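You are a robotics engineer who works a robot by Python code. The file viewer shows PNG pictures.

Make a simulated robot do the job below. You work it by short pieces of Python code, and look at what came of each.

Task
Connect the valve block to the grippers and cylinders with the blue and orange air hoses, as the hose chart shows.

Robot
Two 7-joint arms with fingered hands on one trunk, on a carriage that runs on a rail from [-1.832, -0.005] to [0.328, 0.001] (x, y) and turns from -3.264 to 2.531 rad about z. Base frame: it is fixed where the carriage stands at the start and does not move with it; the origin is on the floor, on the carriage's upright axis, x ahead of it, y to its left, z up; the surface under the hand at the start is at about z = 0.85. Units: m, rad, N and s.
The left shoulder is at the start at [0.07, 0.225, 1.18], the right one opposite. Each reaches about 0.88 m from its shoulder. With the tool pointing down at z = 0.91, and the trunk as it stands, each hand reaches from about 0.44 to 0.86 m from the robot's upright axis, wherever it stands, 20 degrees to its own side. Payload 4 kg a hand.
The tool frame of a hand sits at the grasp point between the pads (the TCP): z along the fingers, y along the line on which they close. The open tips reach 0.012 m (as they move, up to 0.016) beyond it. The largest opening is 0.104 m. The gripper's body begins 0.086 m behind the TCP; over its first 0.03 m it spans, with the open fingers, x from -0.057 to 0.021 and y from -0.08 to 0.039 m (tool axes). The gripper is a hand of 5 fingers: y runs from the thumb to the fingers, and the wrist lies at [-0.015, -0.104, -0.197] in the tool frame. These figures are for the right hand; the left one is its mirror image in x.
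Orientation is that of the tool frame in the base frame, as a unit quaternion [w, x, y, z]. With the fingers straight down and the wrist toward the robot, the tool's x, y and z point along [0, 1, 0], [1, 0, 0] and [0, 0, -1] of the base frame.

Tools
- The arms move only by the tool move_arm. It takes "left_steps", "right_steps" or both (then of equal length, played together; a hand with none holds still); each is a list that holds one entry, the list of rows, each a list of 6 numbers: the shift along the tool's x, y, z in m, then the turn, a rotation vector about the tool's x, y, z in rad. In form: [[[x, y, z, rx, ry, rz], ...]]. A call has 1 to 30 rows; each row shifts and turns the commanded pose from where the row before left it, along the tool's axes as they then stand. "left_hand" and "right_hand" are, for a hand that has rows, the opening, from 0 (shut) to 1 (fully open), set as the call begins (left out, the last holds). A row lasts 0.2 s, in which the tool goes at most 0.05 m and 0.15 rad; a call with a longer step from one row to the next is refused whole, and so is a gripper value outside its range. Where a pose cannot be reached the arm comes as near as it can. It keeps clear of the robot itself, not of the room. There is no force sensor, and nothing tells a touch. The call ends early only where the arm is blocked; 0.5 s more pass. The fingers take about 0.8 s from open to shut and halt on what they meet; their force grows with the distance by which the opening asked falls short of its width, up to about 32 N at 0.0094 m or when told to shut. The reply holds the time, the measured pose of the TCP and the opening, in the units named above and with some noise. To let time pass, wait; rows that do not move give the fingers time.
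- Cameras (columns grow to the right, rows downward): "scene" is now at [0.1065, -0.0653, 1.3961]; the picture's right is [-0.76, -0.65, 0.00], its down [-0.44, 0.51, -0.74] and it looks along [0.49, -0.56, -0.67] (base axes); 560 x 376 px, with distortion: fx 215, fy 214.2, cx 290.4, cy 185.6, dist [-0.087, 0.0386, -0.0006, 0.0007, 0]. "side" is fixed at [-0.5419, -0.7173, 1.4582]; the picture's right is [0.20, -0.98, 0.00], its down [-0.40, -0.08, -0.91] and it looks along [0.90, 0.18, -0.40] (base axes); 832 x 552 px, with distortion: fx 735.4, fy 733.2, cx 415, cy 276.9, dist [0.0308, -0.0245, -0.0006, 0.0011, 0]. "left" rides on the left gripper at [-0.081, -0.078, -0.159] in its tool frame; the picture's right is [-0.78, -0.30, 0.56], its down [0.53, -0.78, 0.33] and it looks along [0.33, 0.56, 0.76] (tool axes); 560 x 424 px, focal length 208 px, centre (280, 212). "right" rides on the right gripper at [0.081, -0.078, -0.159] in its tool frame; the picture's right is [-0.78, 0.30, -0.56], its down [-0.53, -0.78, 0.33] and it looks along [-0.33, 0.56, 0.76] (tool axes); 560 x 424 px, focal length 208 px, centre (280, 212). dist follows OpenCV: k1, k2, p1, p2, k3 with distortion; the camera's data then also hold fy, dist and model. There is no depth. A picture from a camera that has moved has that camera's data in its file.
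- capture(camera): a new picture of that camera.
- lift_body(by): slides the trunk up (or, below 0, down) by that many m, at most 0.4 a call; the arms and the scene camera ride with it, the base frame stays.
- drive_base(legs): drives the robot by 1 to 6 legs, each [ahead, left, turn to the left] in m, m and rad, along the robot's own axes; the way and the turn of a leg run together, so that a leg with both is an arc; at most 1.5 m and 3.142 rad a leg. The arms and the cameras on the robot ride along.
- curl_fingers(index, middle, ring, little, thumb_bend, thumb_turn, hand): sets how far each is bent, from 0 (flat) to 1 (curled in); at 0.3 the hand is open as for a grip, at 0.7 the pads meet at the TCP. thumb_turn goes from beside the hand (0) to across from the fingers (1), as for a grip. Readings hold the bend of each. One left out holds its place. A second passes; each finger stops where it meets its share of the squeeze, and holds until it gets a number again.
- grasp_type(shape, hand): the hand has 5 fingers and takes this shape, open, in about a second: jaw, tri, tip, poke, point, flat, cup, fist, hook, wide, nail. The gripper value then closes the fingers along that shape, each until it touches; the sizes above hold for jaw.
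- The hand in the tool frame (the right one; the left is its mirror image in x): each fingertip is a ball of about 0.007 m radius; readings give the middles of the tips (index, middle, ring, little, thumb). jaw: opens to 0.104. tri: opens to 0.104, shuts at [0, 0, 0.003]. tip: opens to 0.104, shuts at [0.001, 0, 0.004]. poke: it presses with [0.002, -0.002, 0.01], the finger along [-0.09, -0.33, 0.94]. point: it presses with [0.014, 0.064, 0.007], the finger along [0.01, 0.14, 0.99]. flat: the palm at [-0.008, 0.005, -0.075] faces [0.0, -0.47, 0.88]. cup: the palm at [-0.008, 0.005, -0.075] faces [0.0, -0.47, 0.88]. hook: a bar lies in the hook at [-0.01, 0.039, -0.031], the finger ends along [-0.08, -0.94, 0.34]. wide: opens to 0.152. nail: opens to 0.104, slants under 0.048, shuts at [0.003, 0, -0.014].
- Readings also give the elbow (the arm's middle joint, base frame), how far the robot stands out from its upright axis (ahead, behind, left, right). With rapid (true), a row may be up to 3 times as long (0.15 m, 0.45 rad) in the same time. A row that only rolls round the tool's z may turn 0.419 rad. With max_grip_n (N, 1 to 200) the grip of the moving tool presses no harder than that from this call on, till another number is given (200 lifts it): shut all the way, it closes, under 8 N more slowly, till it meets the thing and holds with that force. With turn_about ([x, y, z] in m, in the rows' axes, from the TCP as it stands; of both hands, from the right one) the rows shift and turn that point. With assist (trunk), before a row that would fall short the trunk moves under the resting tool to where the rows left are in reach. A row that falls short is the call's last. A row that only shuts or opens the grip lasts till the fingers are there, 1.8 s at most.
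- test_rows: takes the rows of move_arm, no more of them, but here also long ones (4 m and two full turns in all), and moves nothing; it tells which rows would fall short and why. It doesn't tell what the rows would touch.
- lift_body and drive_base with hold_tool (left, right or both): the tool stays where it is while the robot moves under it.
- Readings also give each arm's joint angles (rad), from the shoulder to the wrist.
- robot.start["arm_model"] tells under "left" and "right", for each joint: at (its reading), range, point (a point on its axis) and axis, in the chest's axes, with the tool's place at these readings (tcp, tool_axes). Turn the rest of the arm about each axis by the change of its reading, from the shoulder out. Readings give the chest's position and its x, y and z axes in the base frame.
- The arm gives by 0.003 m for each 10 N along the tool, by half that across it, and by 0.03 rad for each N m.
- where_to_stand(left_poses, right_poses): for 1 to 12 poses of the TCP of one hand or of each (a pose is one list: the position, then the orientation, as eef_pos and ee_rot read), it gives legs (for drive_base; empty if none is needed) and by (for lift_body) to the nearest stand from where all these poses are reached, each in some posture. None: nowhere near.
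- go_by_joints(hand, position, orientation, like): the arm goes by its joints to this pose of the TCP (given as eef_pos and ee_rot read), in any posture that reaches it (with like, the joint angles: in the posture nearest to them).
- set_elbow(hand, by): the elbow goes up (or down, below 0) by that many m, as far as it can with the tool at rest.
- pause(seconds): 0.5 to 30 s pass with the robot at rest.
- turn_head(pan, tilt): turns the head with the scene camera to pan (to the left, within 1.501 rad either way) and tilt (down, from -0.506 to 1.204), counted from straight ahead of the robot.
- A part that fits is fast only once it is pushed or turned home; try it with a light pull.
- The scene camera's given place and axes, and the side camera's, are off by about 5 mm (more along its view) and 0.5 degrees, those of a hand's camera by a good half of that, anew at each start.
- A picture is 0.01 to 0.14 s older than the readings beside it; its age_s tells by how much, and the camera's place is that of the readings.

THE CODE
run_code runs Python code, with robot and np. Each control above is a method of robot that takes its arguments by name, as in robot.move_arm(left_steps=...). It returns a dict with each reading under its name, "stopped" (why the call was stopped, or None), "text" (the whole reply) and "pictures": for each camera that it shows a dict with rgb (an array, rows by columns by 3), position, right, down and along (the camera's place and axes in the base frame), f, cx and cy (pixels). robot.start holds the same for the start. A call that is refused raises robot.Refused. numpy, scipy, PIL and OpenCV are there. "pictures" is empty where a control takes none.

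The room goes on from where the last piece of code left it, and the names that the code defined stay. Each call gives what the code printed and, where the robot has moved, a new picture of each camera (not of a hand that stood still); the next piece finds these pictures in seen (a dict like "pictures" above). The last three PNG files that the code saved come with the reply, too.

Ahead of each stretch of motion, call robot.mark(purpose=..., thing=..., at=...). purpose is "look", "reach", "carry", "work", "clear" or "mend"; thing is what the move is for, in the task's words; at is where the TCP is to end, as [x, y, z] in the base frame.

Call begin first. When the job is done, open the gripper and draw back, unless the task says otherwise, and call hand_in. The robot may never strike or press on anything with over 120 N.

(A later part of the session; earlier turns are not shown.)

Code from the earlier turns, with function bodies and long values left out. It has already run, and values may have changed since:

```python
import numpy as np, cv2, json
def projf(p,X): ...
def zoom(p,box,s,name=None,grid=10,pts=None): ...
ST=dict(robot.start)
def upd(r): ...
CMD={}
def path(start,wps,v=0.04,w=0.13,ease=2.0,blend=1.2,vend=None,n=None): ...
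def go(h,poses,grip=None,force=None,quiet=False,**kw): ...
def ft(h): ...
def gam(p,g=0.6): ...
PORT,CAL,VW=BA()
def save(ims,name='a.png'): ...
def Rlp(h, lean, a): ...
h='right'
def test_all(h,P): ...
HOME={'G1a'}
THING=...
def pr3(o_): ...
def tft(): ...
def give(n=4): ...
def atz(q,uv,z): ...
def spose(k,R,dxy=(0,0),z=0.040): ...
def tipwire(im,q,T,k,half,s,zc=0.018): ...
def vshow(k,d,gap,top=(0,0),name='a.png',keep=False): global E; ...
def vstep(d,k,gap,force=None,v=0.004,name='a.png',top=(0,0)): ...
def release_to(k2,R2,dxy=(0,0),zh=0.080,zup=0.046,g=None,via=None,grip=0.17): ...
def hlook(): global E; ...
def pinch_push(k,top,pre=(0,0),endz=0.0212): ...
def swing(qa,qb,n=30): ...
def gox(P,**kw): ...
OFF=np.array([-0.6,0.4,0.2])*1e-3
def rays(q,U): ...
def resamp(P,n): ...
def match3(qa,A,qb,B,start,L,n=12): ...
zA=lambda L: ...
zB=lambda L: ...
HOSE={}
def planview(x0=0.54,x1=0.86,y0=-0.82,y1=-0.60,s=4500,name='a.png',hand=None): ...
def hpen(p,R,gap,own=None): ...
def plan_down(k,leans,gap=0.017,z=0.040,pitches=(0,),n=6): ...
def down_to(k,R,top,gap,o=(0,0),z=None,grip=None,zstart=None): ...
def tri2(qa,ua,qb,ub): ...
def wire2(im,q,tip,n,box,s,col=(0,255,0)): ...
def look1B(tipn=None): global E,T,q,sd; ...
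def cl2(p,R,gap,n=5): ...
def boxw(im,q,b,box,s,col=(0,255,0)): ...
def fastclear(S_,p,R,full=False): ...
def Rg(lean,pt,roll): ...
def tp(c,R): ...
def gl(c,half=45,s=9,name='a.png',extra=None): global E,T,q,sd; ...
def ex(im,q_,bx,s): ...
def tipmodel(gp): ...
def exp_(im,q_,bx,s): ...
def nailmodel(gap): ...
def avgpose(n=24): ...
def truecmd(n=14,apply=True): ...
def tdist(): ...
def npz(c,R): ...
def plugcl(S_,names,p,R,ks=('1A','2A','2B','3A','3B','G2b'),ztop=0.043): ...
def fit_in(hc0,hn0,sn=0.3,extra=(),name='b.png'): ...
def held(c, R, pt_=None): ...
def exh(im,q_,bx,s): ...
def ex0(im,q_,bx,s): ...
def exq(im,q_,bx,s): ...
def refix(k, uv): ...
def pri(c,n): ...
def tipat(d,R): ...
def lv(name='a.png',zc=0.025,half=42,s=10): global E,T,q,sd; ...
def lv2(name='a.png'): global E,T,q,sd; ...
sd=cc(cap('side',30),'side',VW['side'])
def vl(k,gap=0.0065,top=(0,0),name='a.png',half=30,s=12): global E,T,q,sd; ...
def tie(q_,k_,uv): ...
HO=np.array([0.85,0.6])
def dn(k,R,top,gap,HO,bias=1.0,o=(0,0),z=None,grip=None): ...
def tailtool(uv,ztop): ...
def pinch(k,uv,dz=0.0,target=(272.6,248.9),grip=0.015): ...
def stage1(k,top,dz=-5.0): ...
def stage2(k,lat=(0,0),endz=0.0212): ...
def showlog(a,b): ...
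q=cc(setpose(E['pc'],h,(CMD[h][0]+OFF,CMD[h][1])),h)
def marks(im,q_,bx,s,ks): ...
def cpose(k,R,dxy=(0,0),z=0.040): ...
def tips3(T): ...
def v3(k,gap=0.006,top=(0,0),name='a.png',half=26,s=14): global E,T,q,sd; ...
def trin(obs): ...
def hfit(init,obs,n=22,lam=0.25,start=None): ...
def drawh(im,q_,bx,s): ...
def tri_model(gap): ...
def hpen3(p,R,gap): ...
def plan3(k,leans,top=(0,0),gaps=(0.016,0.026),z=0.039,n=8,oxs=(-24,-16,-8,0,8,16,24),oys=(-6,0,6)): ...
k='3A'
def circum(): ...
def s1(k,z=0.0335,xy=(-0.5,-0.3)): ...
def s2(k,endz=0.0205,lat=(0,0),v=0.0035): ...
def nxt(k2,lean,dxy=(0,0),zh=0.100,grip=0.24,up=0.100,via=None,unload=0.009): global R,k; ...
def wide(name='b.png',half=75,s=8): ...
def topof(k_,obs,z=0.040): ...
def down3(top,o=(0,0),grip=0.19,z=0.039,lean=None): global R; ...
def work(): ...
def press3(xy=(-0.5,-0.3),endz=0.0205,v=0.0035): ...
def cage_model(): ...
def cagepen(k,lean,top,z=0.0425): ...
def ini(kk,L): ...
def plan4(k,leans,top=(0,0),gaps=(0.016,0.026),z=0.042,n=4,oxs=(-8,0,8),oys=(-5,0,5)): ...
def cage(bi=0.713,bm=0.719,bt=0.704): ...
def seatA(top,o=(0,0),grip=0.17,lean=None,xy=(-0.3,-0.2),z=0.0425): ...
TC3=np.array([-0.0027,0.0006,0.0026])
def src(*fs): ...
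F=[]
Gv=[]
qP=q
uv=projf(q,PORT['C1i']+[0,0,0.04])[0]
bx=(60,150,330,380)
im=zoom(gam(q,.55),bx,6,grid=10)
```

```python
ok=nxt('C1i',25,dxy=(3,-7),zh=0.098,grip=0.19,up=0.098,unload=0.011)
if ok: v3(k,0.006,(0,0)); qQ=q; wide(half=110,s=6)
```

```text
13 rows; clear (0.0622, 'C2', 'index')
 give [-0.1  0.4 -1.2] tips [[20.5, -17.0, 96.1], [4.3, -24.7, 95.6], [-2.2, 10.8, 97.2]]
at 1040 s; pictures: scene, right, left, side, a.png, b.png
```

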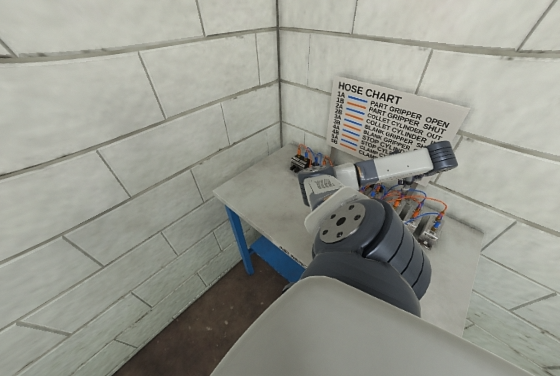

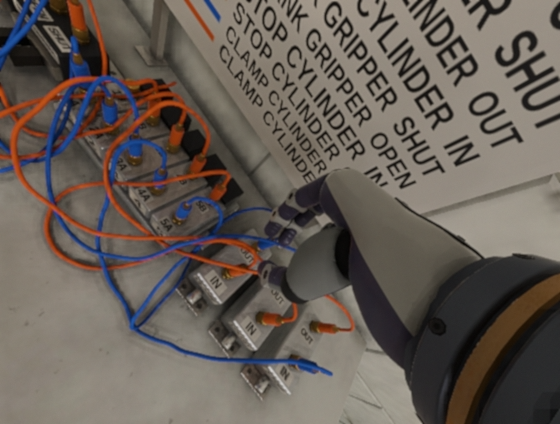

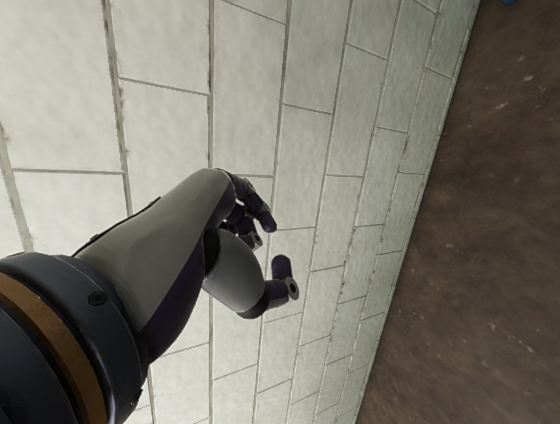

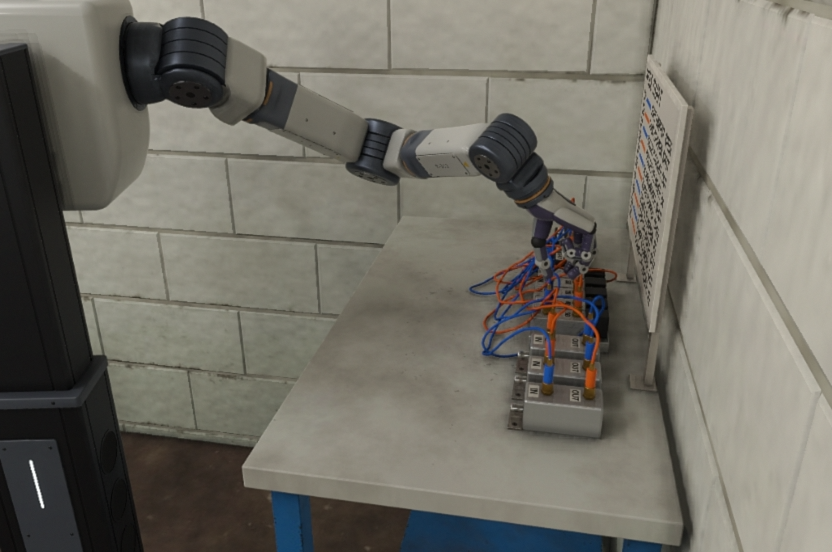

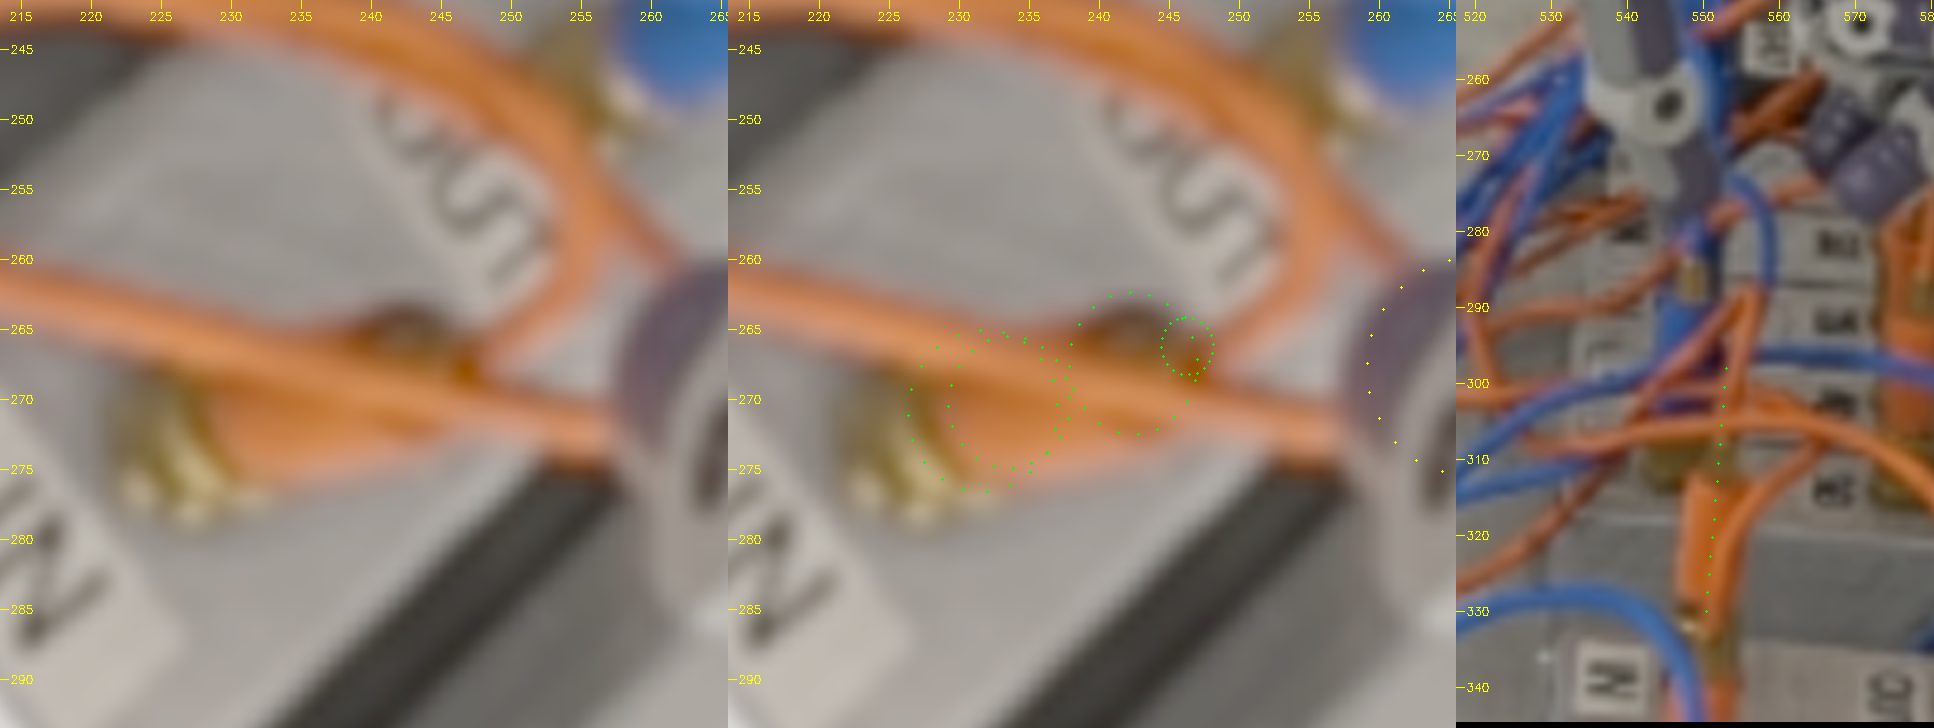

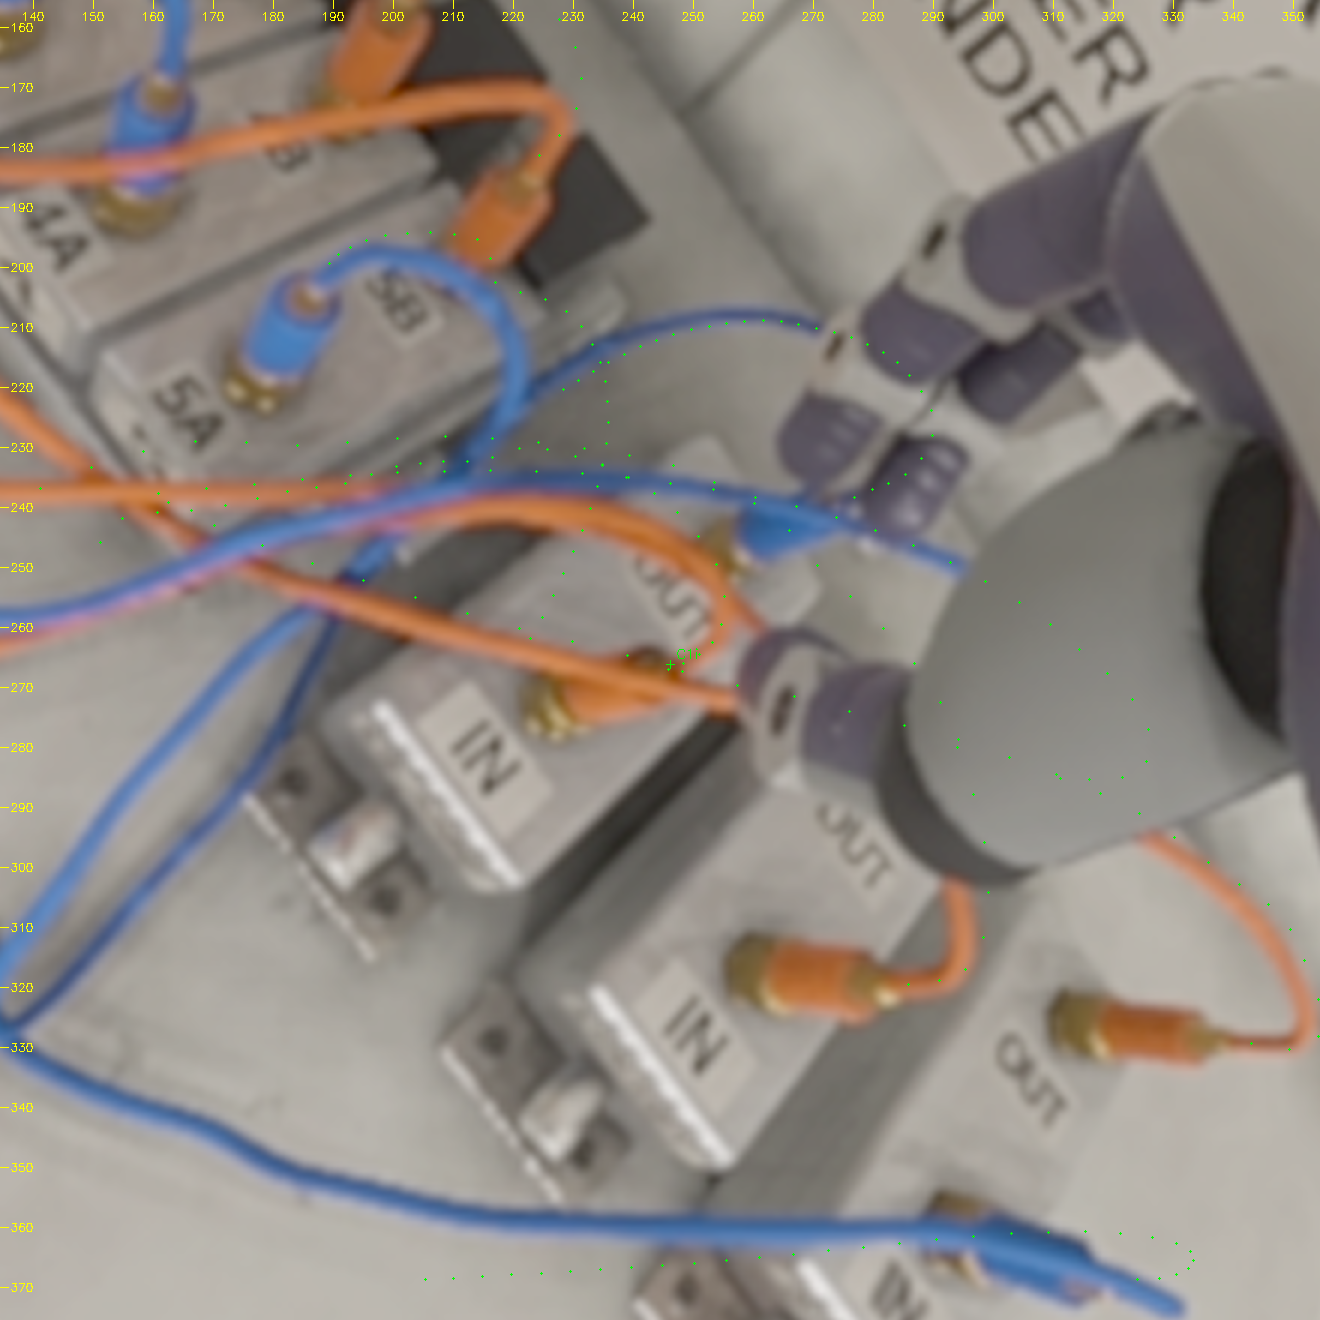

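```python
sdQ=sd
bx=(490,260,620,400); im=zoom(gam(sd,.7),bx,9,grid=10); save([im],'a.png')
oP=[(65,330),(100,313),(140,291),(170,272),(195,255),(220,236),(245,215),(270,200),(290,192),(310,184)]
oQ=[(150,236),(165,244),(180,251),(200,258),(220,264),(240,269),(256,272),(325,295),(340,307),(350,320),(351,329)]
X0=HOSE['C3o'].copy(); X0[:,2]-=0.006
Xn=hfit(X0,[(qP,oP),(qQ,oQ)]); print(((Xn[::3]-PORT['C1i'])*1e3).round(0).tolist()); print(projf(sd,Xn[::4]).round(0).tolist())
```

```text
rms px 0.39
[[-151.0, -56.0, 35.0], [-149.0, -55.0, 51.0], [-141.0, -55.0, 63.0], [-126.0, -56.0, 65.0], [-111.0, -57.0, 65.0], [-96.0, -54.0, 64.0], [-82.0, -48.0, 63.0], [-68.0, -42.0, 62.0], [-54.0, -36.0, 61.0], [-41.0, -28.0, 58.0], [-29.0, -19.0, 54.0], [-18.0, -10.0, 48.0], [-8.0, -1.0, 41.0], [4.0, 7.0, 34.0], [15.0, 14.0, 27.0], [27.0, 21.0, 20.0], [39.0, 27.0, 13.0], [52.0, 33.0, 6.0], [65.0, 38.0, 0.0], [79.0, 44.0, -4.0]]
[[592.0, 363.0], [592.0, 349.0], [593.0, 336.0], [594.0, 329.0], [590.0, 323.0], [584.0, 317.0], [578.0, 312.0], [570.0, 309.0], [561.0, 308.0], [553.0, 308.0], [546.0, 309.0], [540.0, 309.0], [535.0, 310.0], [530.0, 310.0], [526.0, 308.0]]
at 1040 s; pictures: a.png
```

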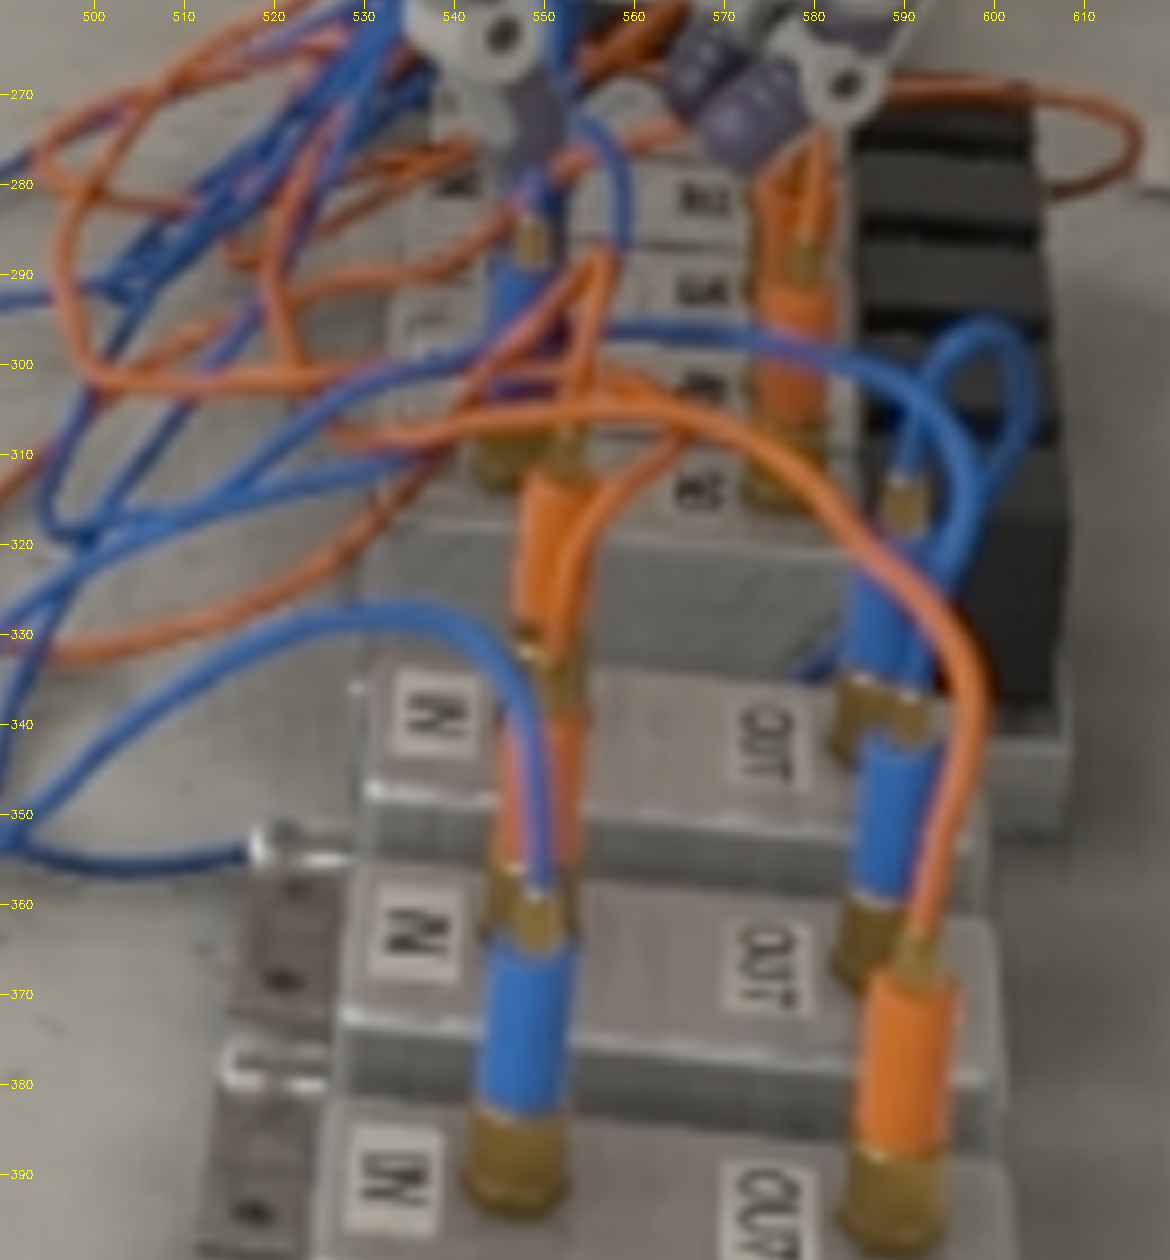

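```python
oS=[(592,362),(595,348),(598,338),(594,329),(585,320),(575,311),(565,306),(555,304.3),(545,305.5),(538,308),(530,308.5)]
X0=HOSE['C3o'].copy(); X0[:,2]-=0.005
HOSE['C3o']=hfit(X0,[(qP,oP),(qQ,oQ),(sdQ,oS)]); print('C3o',((HOSE['C3o'][::3]-PORT['C1i'])*1e3).round(0).tolist())
# own hose
oP=[(193,248),(193,241),(186,236),(172,234),(155,237),(135,246),(115,260),(100,276),(88,292)]
oQ=[(249,267),(254,262),(255,256),(251,249),(243,244),(230,240.5),(215,240.5),(200,243),(180,247),(160,254)]
oS=[(553,305),(555,297),(556,289),(552,292),(546,299),(540,307),(531,317),(520,325)]
HOSE['C1i']=hfit(HOSE['C1i'],[(qP,oP),(qQ,oQ),(sdQ,oS)]); print('C1i',((HOSE['C1i'][::3]-PORT['C1i'])*1e3).round(0).tolist())
oP=[(235,222),(220,223),(200,227),(180,230),(150,238),(120,251),(80,283),(62,303)]
oQ=[(283,321),(292,319),(295,312),(293,302),(260,259),(250,249),(240,243),(190,238),(160,237.5),(138,237.5)]
oS=[(551,331),(553,321),(558,313),(565,308),(561,302),(550,301),(535,301.5),(520,302)]
X0=HOSE['C2i'].copy(); X0[:,2]-=0.008; X0[0]=PORT['C2i']+[0,0,0.036]
HOSE['C2i']=hfit(X0,[(qP,oP),(qQ,oQ),(sdQ,oS)]); print('C2i',((HOSE['C2i'][::3]-PORT['C1i'])*1e3).round(0).tolist())
oP=[(270,193),(282,180),(275,171),(255,169),(225,174),(195,187),(165,204),(135,228),(110,252),(85,283)]
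oQ=[(293,250),(275,242),(255,238),(235,235.5),(215,237),(195,240),(175,246),(155,253),(138,258)]
oS=[(591,333),(596,320),(594,308),(586,300.5),(570,297),(555,296.5),(540,299),(528,303),(516,314)]
X0=HOSE['C2o'].copy(); X0[0]=PORT['C2o']+[0,0,0.036]
HOSE['C2o']=hfit(X0,[(qP,oP),(qQ,oQ),(sdQ,oS)]); print('C2o',((HOSE['C2o'][::3]-PORT['C1i'])*1e3).round(0).tolist())
for L in (-50,-40,-30,-20,-10,0,10,20,30,40,50,60,70): print(L,cagepen('C1i',L,(0,0),0.040),cagepen('C1i',L,(0,0),0.031))
S_,names=cage_model(); print(len(S_)); 
for n_ in sorted(set(names)): print(n_,(S_[np.array(names)==n_][:8]*1e3).round(1).tolist())
```

```text
rms px 0.52
C3o [[-151.0, -56.0, 37.0], [-151.0, -58.0, 51.0], [-139.0, -60.0, 60.0], [-124.0, -61.0, 62.0], [-109.0, -59.0, 62.0], [-95.0, -55.0, 61.0], [-81.0, -48.0, 61.0], [-67.0, -42.0, 60.0], [-53.0, -35.0, 60.0], [-40.0, -27.0, 59.0], [-28.0, -18.0, 57.0], [-17.0, -8.0, 53.0], [-6.0, 0.0, 46.0], [5.0, 8.0, 39.0], [17.0, 15.0, 31.0], [28.0, 21.0, 22.0], [39.0, 27.0, 15.0], [52.0, 33.0, 8.0], [65.0, 38.0, 2.0], [78.0, 44.0, -3.0]]
 rms px 0.45
C1i [[-1.0, 0.0, 41.0], [-1.0, -0.0, 49.0], [1.0, -3.0, 56.0], [5.0, -7.0, 60.0], [13.0, -8.0, 60.0], [21.0, -7.0, 58.0], [29.0, -4.0, 56.0], [34.0, 1.0, 51.0], [39.0, 3.0, 46.0], [42.0, 7.0, 39.0], [45.0, 10.0, 32.0], [48.0, 13.0, 25.0], [51.0, 16.0, 18.0], [53.0, 19.0, 11.0], [56.0, 23.0, 4.0], [59.0, 27.0, -3.0], [61.0, 31.0, -10.0], [63.0, 35.0, -16.0], [66.0, 40.0, -22.0], [68.0, 46.0, -28.0]]
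 rms px 0.33
C2i [[-76.0, 0.0, 36.0], [-76.0, -1.0, 48.0], [-72.0, -4.0, 59.0], [-61.0, -9.0, 62.0], [-50.0, -14.0, 61.0], [-39.0, -17.0, 58.0], [-28.0, -19.0, 55.0], [-16.0, -19.0, 51.0], [-5.0, -16.0, 47.0], [7.0, -15.0, 45.0], [18.0, -13.0, 41.0], [29.0, -9.0, 37.0], [39.0, -4.0, 32.0], [47.0, 3.0, 27.0], [55.0, 12.0, 22.0], [61.0, 21.0, 17.0], [68.0, 30.0, 13.0], [76.0, 39.0, 9.0], [83.0, 47.0, 4.0], [90.0, 56.0, -1.0]]
 rms px 0.76
C2o [[-75.0, -56.0, 36.0], [-76.0, -59.0, 50.0], [-73.0, -61.0, 62.0], [-63.0, -60.0, 70.0], [-49.0, -58.0, 72.0], [-36.0, -57.0, 70.0], [-24.0, -54.0, 65.0], [-12.0, -49.0, 61.0], [-1.0, -42.0, 56.0], [10.0, -36.0, 53.0], [20.0, -27.0, 49.0], [29.0, -18.0, 45.0], [37.0, -8.0, 41.0], [45.0, 2.0, 36.0], [52.0, 12.0, 30.0], [57.0, 23.0, 23.0], [61.0, 33.0, 16.0], [65.0, 43.0, 7.0], [68.0, 51.0, -3.0], [72.0, 60.0, -12.0]]
-50 {'C2i': (7.0, 7.2), 'C3o': (4.5, 5.9)} {'C2i': (-0.1, 6.6), 'C3o': (4.7, 6.3)}
-40 {'C2i': (7.1, 6.2), 'C3o': (5.5, 8.5)} {'C2i': (0.6, 6.1), 'C3o': (6.5, 7.5)}
-30 {'C2i': (7.4, 5.5), 'C3o': (7.0, 7.4)} {'C2i': (0.9, 6.3), 'C3o': (7.7, 5.8)}
-20 {'C2i': (6.1, 5.1), 'C3o': (8.4, 5.2)} {'C2i': (1.4, 7.2), 'C3o': (7.1, 5.5)}
-10 {'C2i': (5.6, 4.7), 'C3o': (8.2, 2.8)} {'C2i': (1.4, 8.5), 'C3o': (5.9, 5.0)}
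0 {'C2i': (4.0, 5.6), 'C3o': (6.8, 0.4)} {'C2i': (1.4, 7.9), 'C3o': (4.9, 3.8)}
10 {'C1i': (-4.3, 1.6), 'C2i': (4.3, 6.5), 'C3o': (5.7, -1.6)} {'C2i': (1.0, 8.2), 'C3o': (3.5, 2.3)}
20 {'C1i': (-4.2, 3.8), 'C2i': (5.4, 6.6), 'C3o': (5.2, -1.9)} {'C1i': (-12.9, 1.2), 'C2i': (0.0, 7.0), 'C3o': (1.9, 1.4)}
30 {'C1i': (-4.4, 6.2), 'C2i': (6.5, 6.2), 'C3o': (4.4, -1.7)} {'C1i': (-13.0, 3.9), 'C2i': (-0.2, 6.8), 'C3o': (0.8, 0.7)}
40 {'C1i': (-5.1, 8.4), 'C2i': (6.7, 5.3), 'C3o': (3.5, -1.5)} {'C1i': (-13.3, 7.0), 'C2i': (0.4, 7.5), 'C3o': (0.1, -0.2)}
50 {'C1i': (-5.7, 7.4), 'C2i': (6.8, 4.9), 'C3o': (3.4, -1.1)} {'C1i': (-13.7, 9.7), 'C2i': (0.8, 8.7), 'C3o': (0.2, -0.2)}
60 {'C1i': (-5.6, 4.2), 'C2i': (5.8, 4.2), 'C3o': (5.0, -0.3)} {'5A': (-1.3, 0.5), 'C1i': (-13.7, 6.6), 'C2i': (1.2, 8.6), 'C3o': (2.1, -0.4)}
70 {'C1i': (-5.1, 4.4), 'C2i': (5.3, 3.1), 'C3o': (6.7, 0.5)} {'5A': (-0.8, 0.9), 'C1i': (-13.8, 3.2), 'C2i': (1.1, 7.4), 'C3o': (3.8, -0.2)}
86
cam [[85.6, -86.0, -170.0, 19.0], [75.0, -86.0, -170.0, 8.0], [61.2, -85.8, -170.5, 8.0], [47.5, -85.5, -171.0, 8.0], [33.8, -85.2, -171.5, 8.0], [20.0, -85.0, -172.0, 8.0]]
index [[5.9, 5.0, 4.0, 7.0], [6.2, 7.9, 0.3, 7.2], [6.4, 10.9, -3.5, 7.5], [6.7, 13.8, -7.2, 7.8], [7.0, 16.8, -11.0, 8.0], [7.4, 19.6, -17.2, 8.2], [7.8, 22.5, -23.5, 8.5], [8.2, 25.3, -29.8, 8.7]]
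little [[-37.0, -8.0, -57.0, 7.0], [-38.2, -8.0, -55.2, 7.2], [-39.5, -8.0, -53.5, 7.5], [-40.8, -8.0, -51.8, 7.8], [-42.0, -8.0, -50.0, 8.0], [-42.8, -2.0, -49.5, 8.2], [-43.5, 4.0, -49.0, 8.5], [-44.2, 10.0, -48.5, 8.7]]
mid [[-11.3, 5.0, 4.0, 7.0], [-11.1, 7.9, 0.3, 7.2], [-11.0, 10.9, -3.5, 7.5], [-10.8, 13.8, -7.2, 7.8], [-10.7, 16.8, -11.0, 8.0], [-10.4, 19.9, -17.2, 8.2], [-10.1, 23.0, -23.5, 8.5], [-9.8, 26.1, -29.8, 8.7]]
palm [[8.0, 15.0, -90.0, 15.0], [6.5, 0.0, -98.8, 16.8], [5.0, -15.0, -107.5, 18.5], [3.5, -30.0, -116.2, 20.2], [2.0, -45.0, -125.0, 22.0], [-43.0, 10.0, -92.0, 15.0], [-41.0, -5.0, -100.2, 16.8], [-39.0, -20.0, -108.5, 18.5]]
ring [[-25.0, -8.0, -52.0, 7.0], [-25.2, -6.8, -49.0, 7.2], [-25.5, -5.5, -46.0, 7.5], [-25.8, -4.2, -43.0, 7.8], [-26.0, -3.0, -40.0, 8.0], [-26.5, 4.0, -40.0, 8.2], [-27.0, 11.0, -40.0, 8.5], [-27.5, 18.0, -40.0, 8.7]]
thumb [[0.0, -8.0, 3.0, 7.5], [0.0, -10.6, -2.2, 8.0], [0.0, -13.2, -7.5, 8.5], [0.0, -15.9, -12.8, 9.0], [0.0, -18.5, -18.0, 9.5], [0.0, -21.3, -26.8, 9.9], [0.0, -24.0, -35.5, 10.2], [0.0, -26.8, -44.2, 10.6]]
wrist [[-15.0, -62.0, -141.0, 40.0], [-15.0, -72.5, -155.0, 42.0], [-15.0, -83.0, -169.0, 44.0], [-15.0, -93.5, -183.0, 46.0], [-15.0, -104.0, -197.0, 48.0]]
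at 1040 s; pictures: none, as the robot has not moved
```

```python
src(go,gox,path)
L=-33; R=Rlp(h,L,0); nrm=np.array([np.cos(np.radians(125)),np.sin(np.radians(125))]); top=np.array([-0.5,0.0])-HO*0.6; print(HO)
o=-4.0*nrm
wp=[(cpose(k,R,top+o,0.078),R,0.012),(cpose(k,R,top+o,0.050),R,0.010),(cpose(k,R,top+0.5*nrm,0.0475),R,0.004),(cpose(k,R,top,0.0425),R,0.004)]
P=path(CMD[h],wp,ease=1.2,w=0.14); print(len(P),test_all(h,P)[:200])
for p_,R_ in P: print(((p_+OFF+R_@TC3-PORT[k])*1e3).round(1),round(float(np.degrees(np.arctan2(R_[1,0],R_[0,0]))),1))
```

```text
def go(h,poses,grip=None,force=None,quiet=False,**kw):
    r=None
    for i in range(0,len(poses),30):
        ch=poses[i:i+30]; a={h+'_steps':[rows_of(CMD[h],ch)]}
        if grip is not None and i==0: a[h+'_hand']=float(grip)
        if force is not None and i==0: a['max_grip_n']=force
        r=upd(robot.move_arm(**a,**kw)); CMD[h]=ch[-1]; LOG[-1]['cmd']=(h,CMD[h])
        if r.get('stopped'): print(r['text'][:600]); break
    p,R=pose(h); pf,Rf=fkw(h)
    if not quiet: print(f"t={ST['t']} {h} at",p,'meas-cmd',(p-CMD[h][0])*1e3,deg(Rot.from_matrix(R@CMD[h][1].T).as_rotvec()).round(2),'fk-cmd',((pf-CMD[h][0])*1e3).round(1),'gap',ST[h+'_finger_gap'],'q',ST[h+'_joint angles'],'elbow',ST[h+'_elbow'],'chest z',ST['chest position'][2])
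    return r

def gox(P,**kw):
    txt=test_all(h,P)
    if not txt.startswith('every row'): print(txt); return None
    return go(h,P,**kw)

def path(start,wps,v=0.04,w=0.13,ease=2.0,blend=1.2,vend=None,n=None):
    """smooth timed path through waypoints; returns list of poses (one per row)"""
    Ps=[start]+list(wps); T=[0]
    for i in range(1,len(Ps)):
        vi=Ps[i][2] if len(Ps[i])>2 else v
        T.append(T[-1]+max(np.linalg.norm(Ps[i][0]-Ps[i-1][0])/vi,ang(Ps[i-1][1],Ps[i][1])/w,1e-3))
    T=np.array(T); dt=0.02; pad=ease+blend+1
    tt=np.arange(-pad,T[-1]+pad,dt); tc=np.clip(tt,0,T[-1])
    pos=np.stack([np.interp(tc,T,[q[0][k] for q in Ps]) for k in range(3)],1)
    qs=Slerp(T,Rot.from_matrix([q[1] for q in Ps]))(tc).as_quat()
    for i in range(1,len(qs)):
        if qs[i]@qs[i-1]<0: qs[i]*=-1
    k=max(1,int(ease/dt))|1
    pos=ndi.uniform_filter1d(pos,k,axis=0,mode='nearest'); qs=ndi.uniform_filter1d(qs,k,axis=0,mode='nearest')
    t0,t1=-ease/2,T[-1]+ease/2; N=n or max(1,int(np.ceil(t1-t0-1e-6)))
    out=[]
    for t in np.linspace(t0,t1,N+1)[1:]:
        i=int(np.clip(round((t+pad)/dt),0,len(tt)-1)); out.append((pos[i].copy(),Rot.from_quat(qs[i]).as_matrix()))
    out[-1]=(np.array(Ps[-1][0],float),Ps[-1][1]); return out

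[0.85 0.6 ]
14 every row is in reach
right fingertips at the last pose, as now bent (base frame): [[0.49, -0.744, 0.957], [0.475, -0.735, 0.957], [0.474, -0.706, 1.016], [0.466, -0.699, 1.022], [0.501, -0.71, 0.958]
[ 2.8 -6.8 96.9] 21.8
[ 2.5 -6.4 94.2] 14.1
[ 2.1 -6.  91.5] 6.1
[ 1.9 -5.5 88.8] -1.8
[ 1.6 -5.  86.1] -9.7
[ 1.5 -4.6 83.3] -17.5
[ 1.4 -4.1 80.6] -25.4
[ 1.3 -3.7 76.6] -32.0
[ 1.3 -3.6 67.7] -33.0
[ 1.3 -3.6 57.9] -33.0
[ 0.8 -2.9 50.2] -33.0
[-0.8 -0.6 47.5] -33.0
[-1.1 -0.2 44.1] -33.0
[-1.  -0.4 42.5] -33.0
at 1040 s; pictures: scene, side
```

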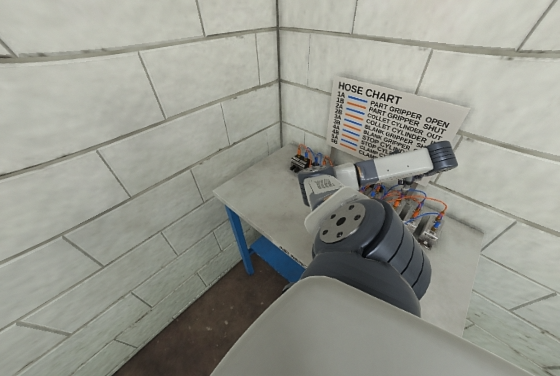

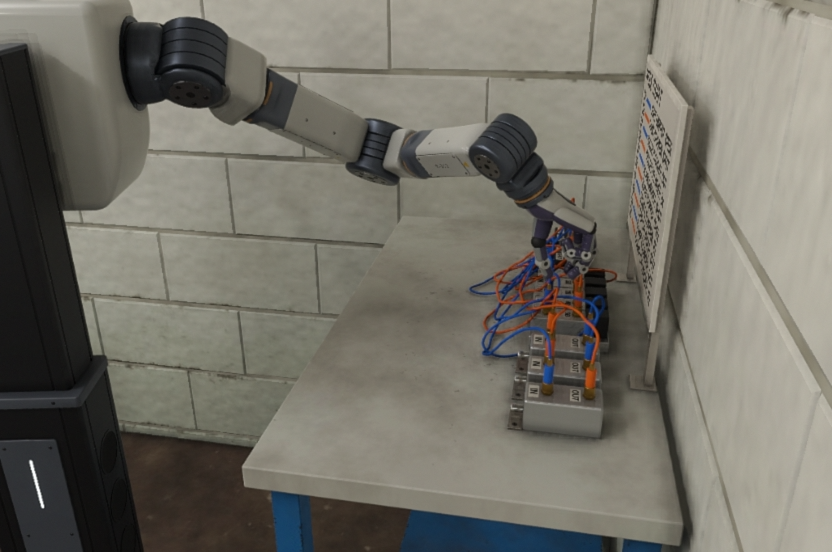

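```python
robot.mark(purpose='reach',thing=THING[k]+', to press it home',at=[float(x) for x in cpose(k,R,top,0.0425)])
ft(h)
upd(robot.curl_fingers(index=0.688,middle=0.645,thumb_bend=0.64,hand='right')); ft(h)
wp=[(cpose(k,R,top+o,0.078),R,0.012),(cpose(k,R,top+o,0.052),R,0.010)]
go(h,path(CMD[h],wp,ease=1.2,w=0.14),quiet=True); v3(k,0.006,(0,0)); wide(half=60,s=10)
```

```text
tips idx [ 8.9 17.3  3.9] mid [-9.  17.4  4.4] thumb [  0.1 -17.5   2.8] bend [0.62, 0.62, 0.95, 0.96, 0.61, 1.0]
 tips idx [6.4 9.6 4.7] mid [-11.   14.7   3.7] thumb [  0.2 -16.7   2.9] bend [0.68, 0.64, 0.95, 0.96, 0.62, 1.0]
 give [ 0.7  0.8 -1.2] tips [[4.4, -15.7, 49.3], [-13.0, -10.5, 50.3], [13.5, 9.7, 51.1]]
at 1044 s; pictures: scene, right, side, a.png, b.png
```

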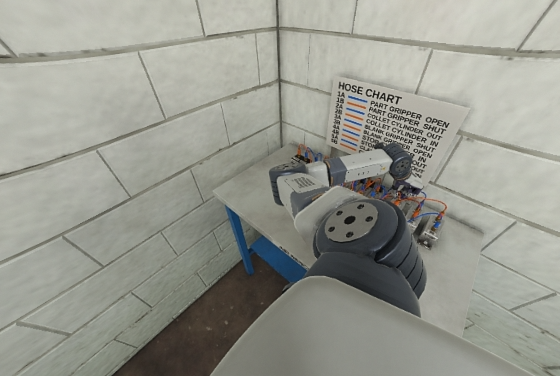

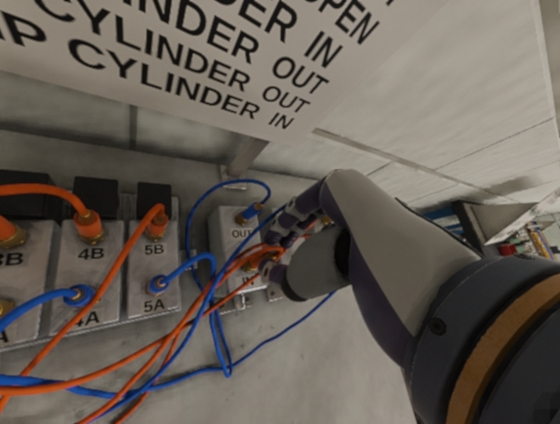

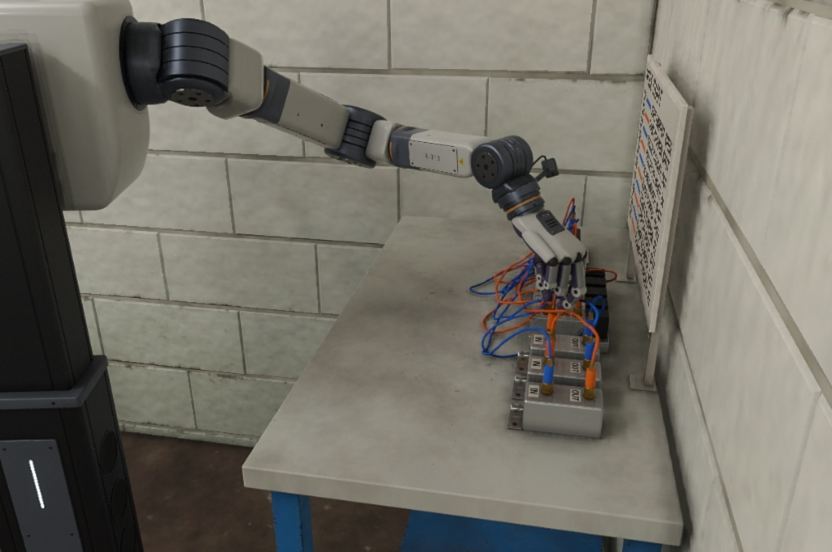

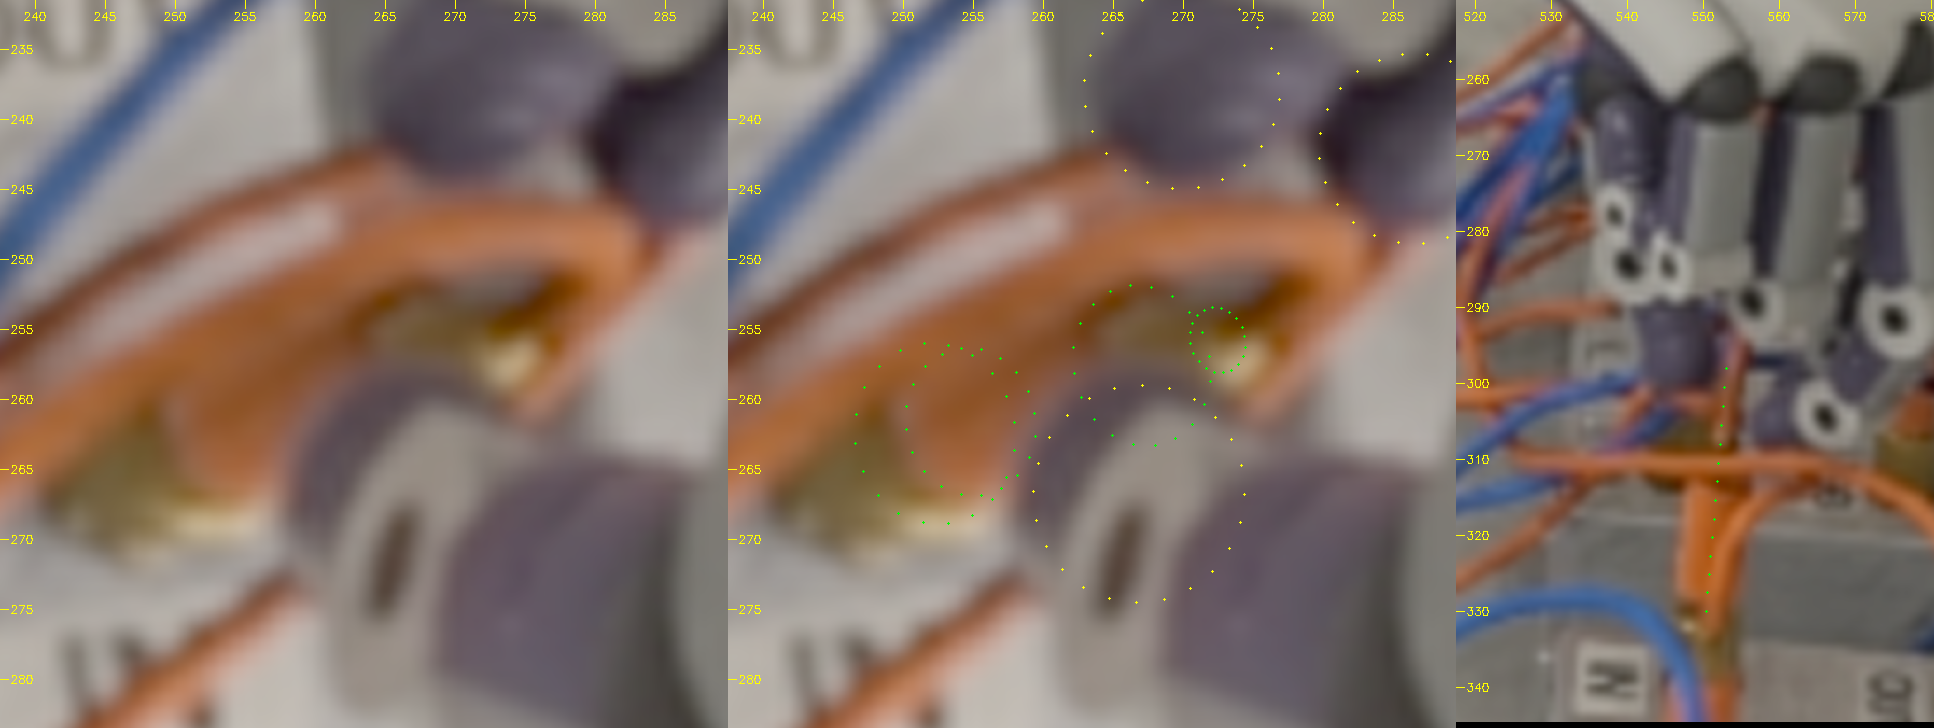

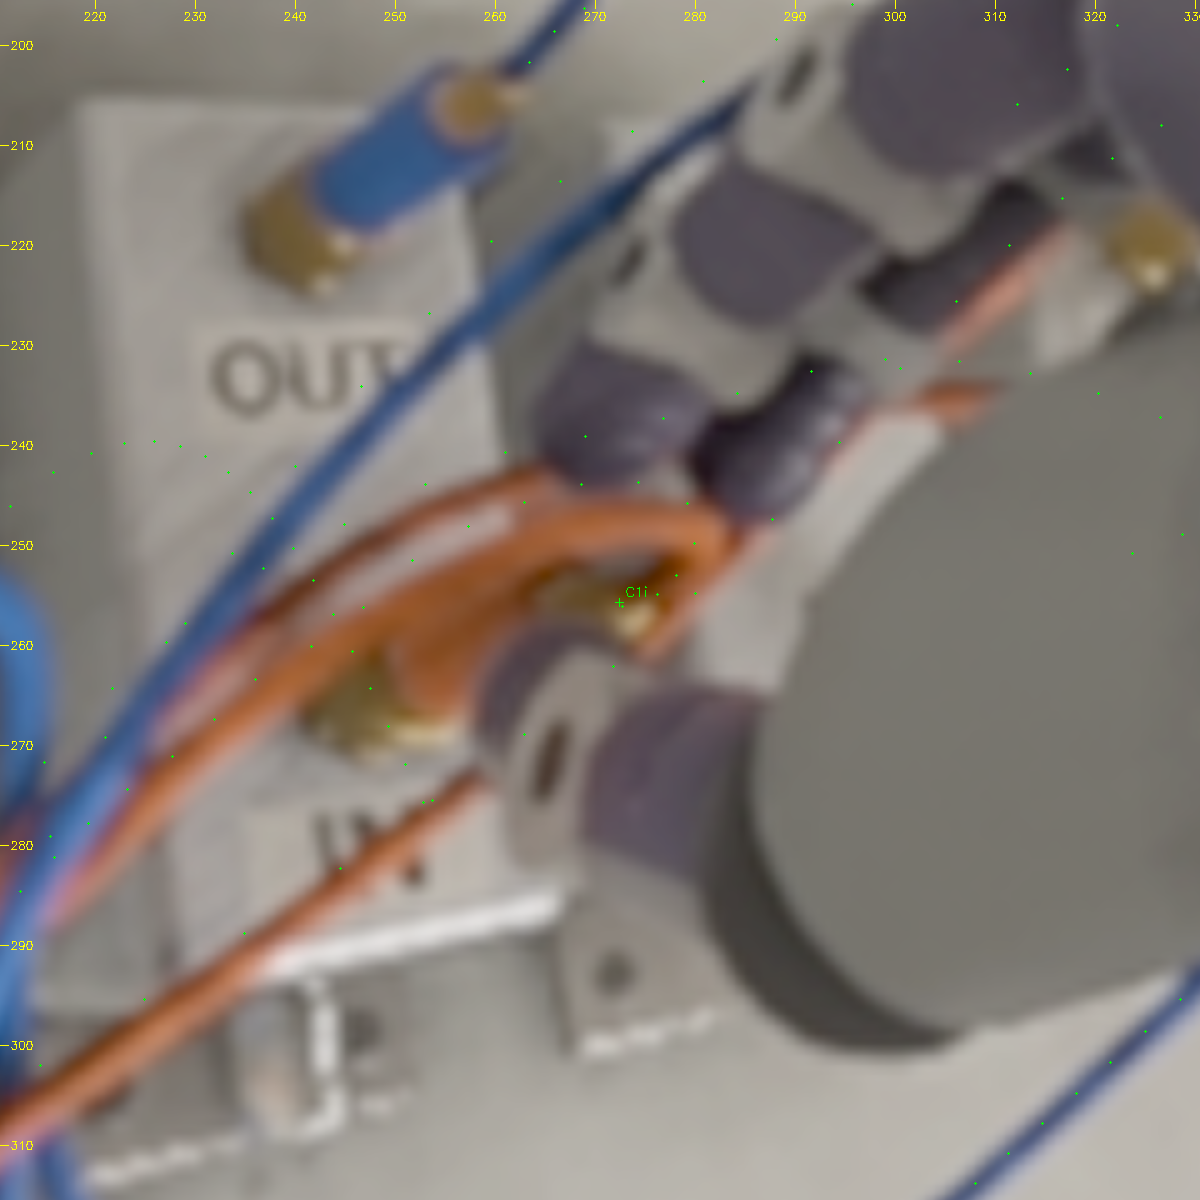

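```python
top=np.array([-0.5,0.5])-HO*0.6
wp=[(cpose(k,R,top+1.5*nrm,0.0465),R,0.004),(cpose(k,R,top,0.0420),R,0.004)]
go(h,path(CMD[h],wp,ease=1.0,w=0.14),quiet=True); v3(k,0.006,(0,0)); wide(half=60,s=10)
```

```text
give [ 0.2  1.  -1.3] tips [[1.8, -11.8, 39.3], [-15.5, -6.6, 40.3], [11.0, 13.6, 41.1]]
at 1045 s; pictures: scene, right, side, a.png, b.png
```

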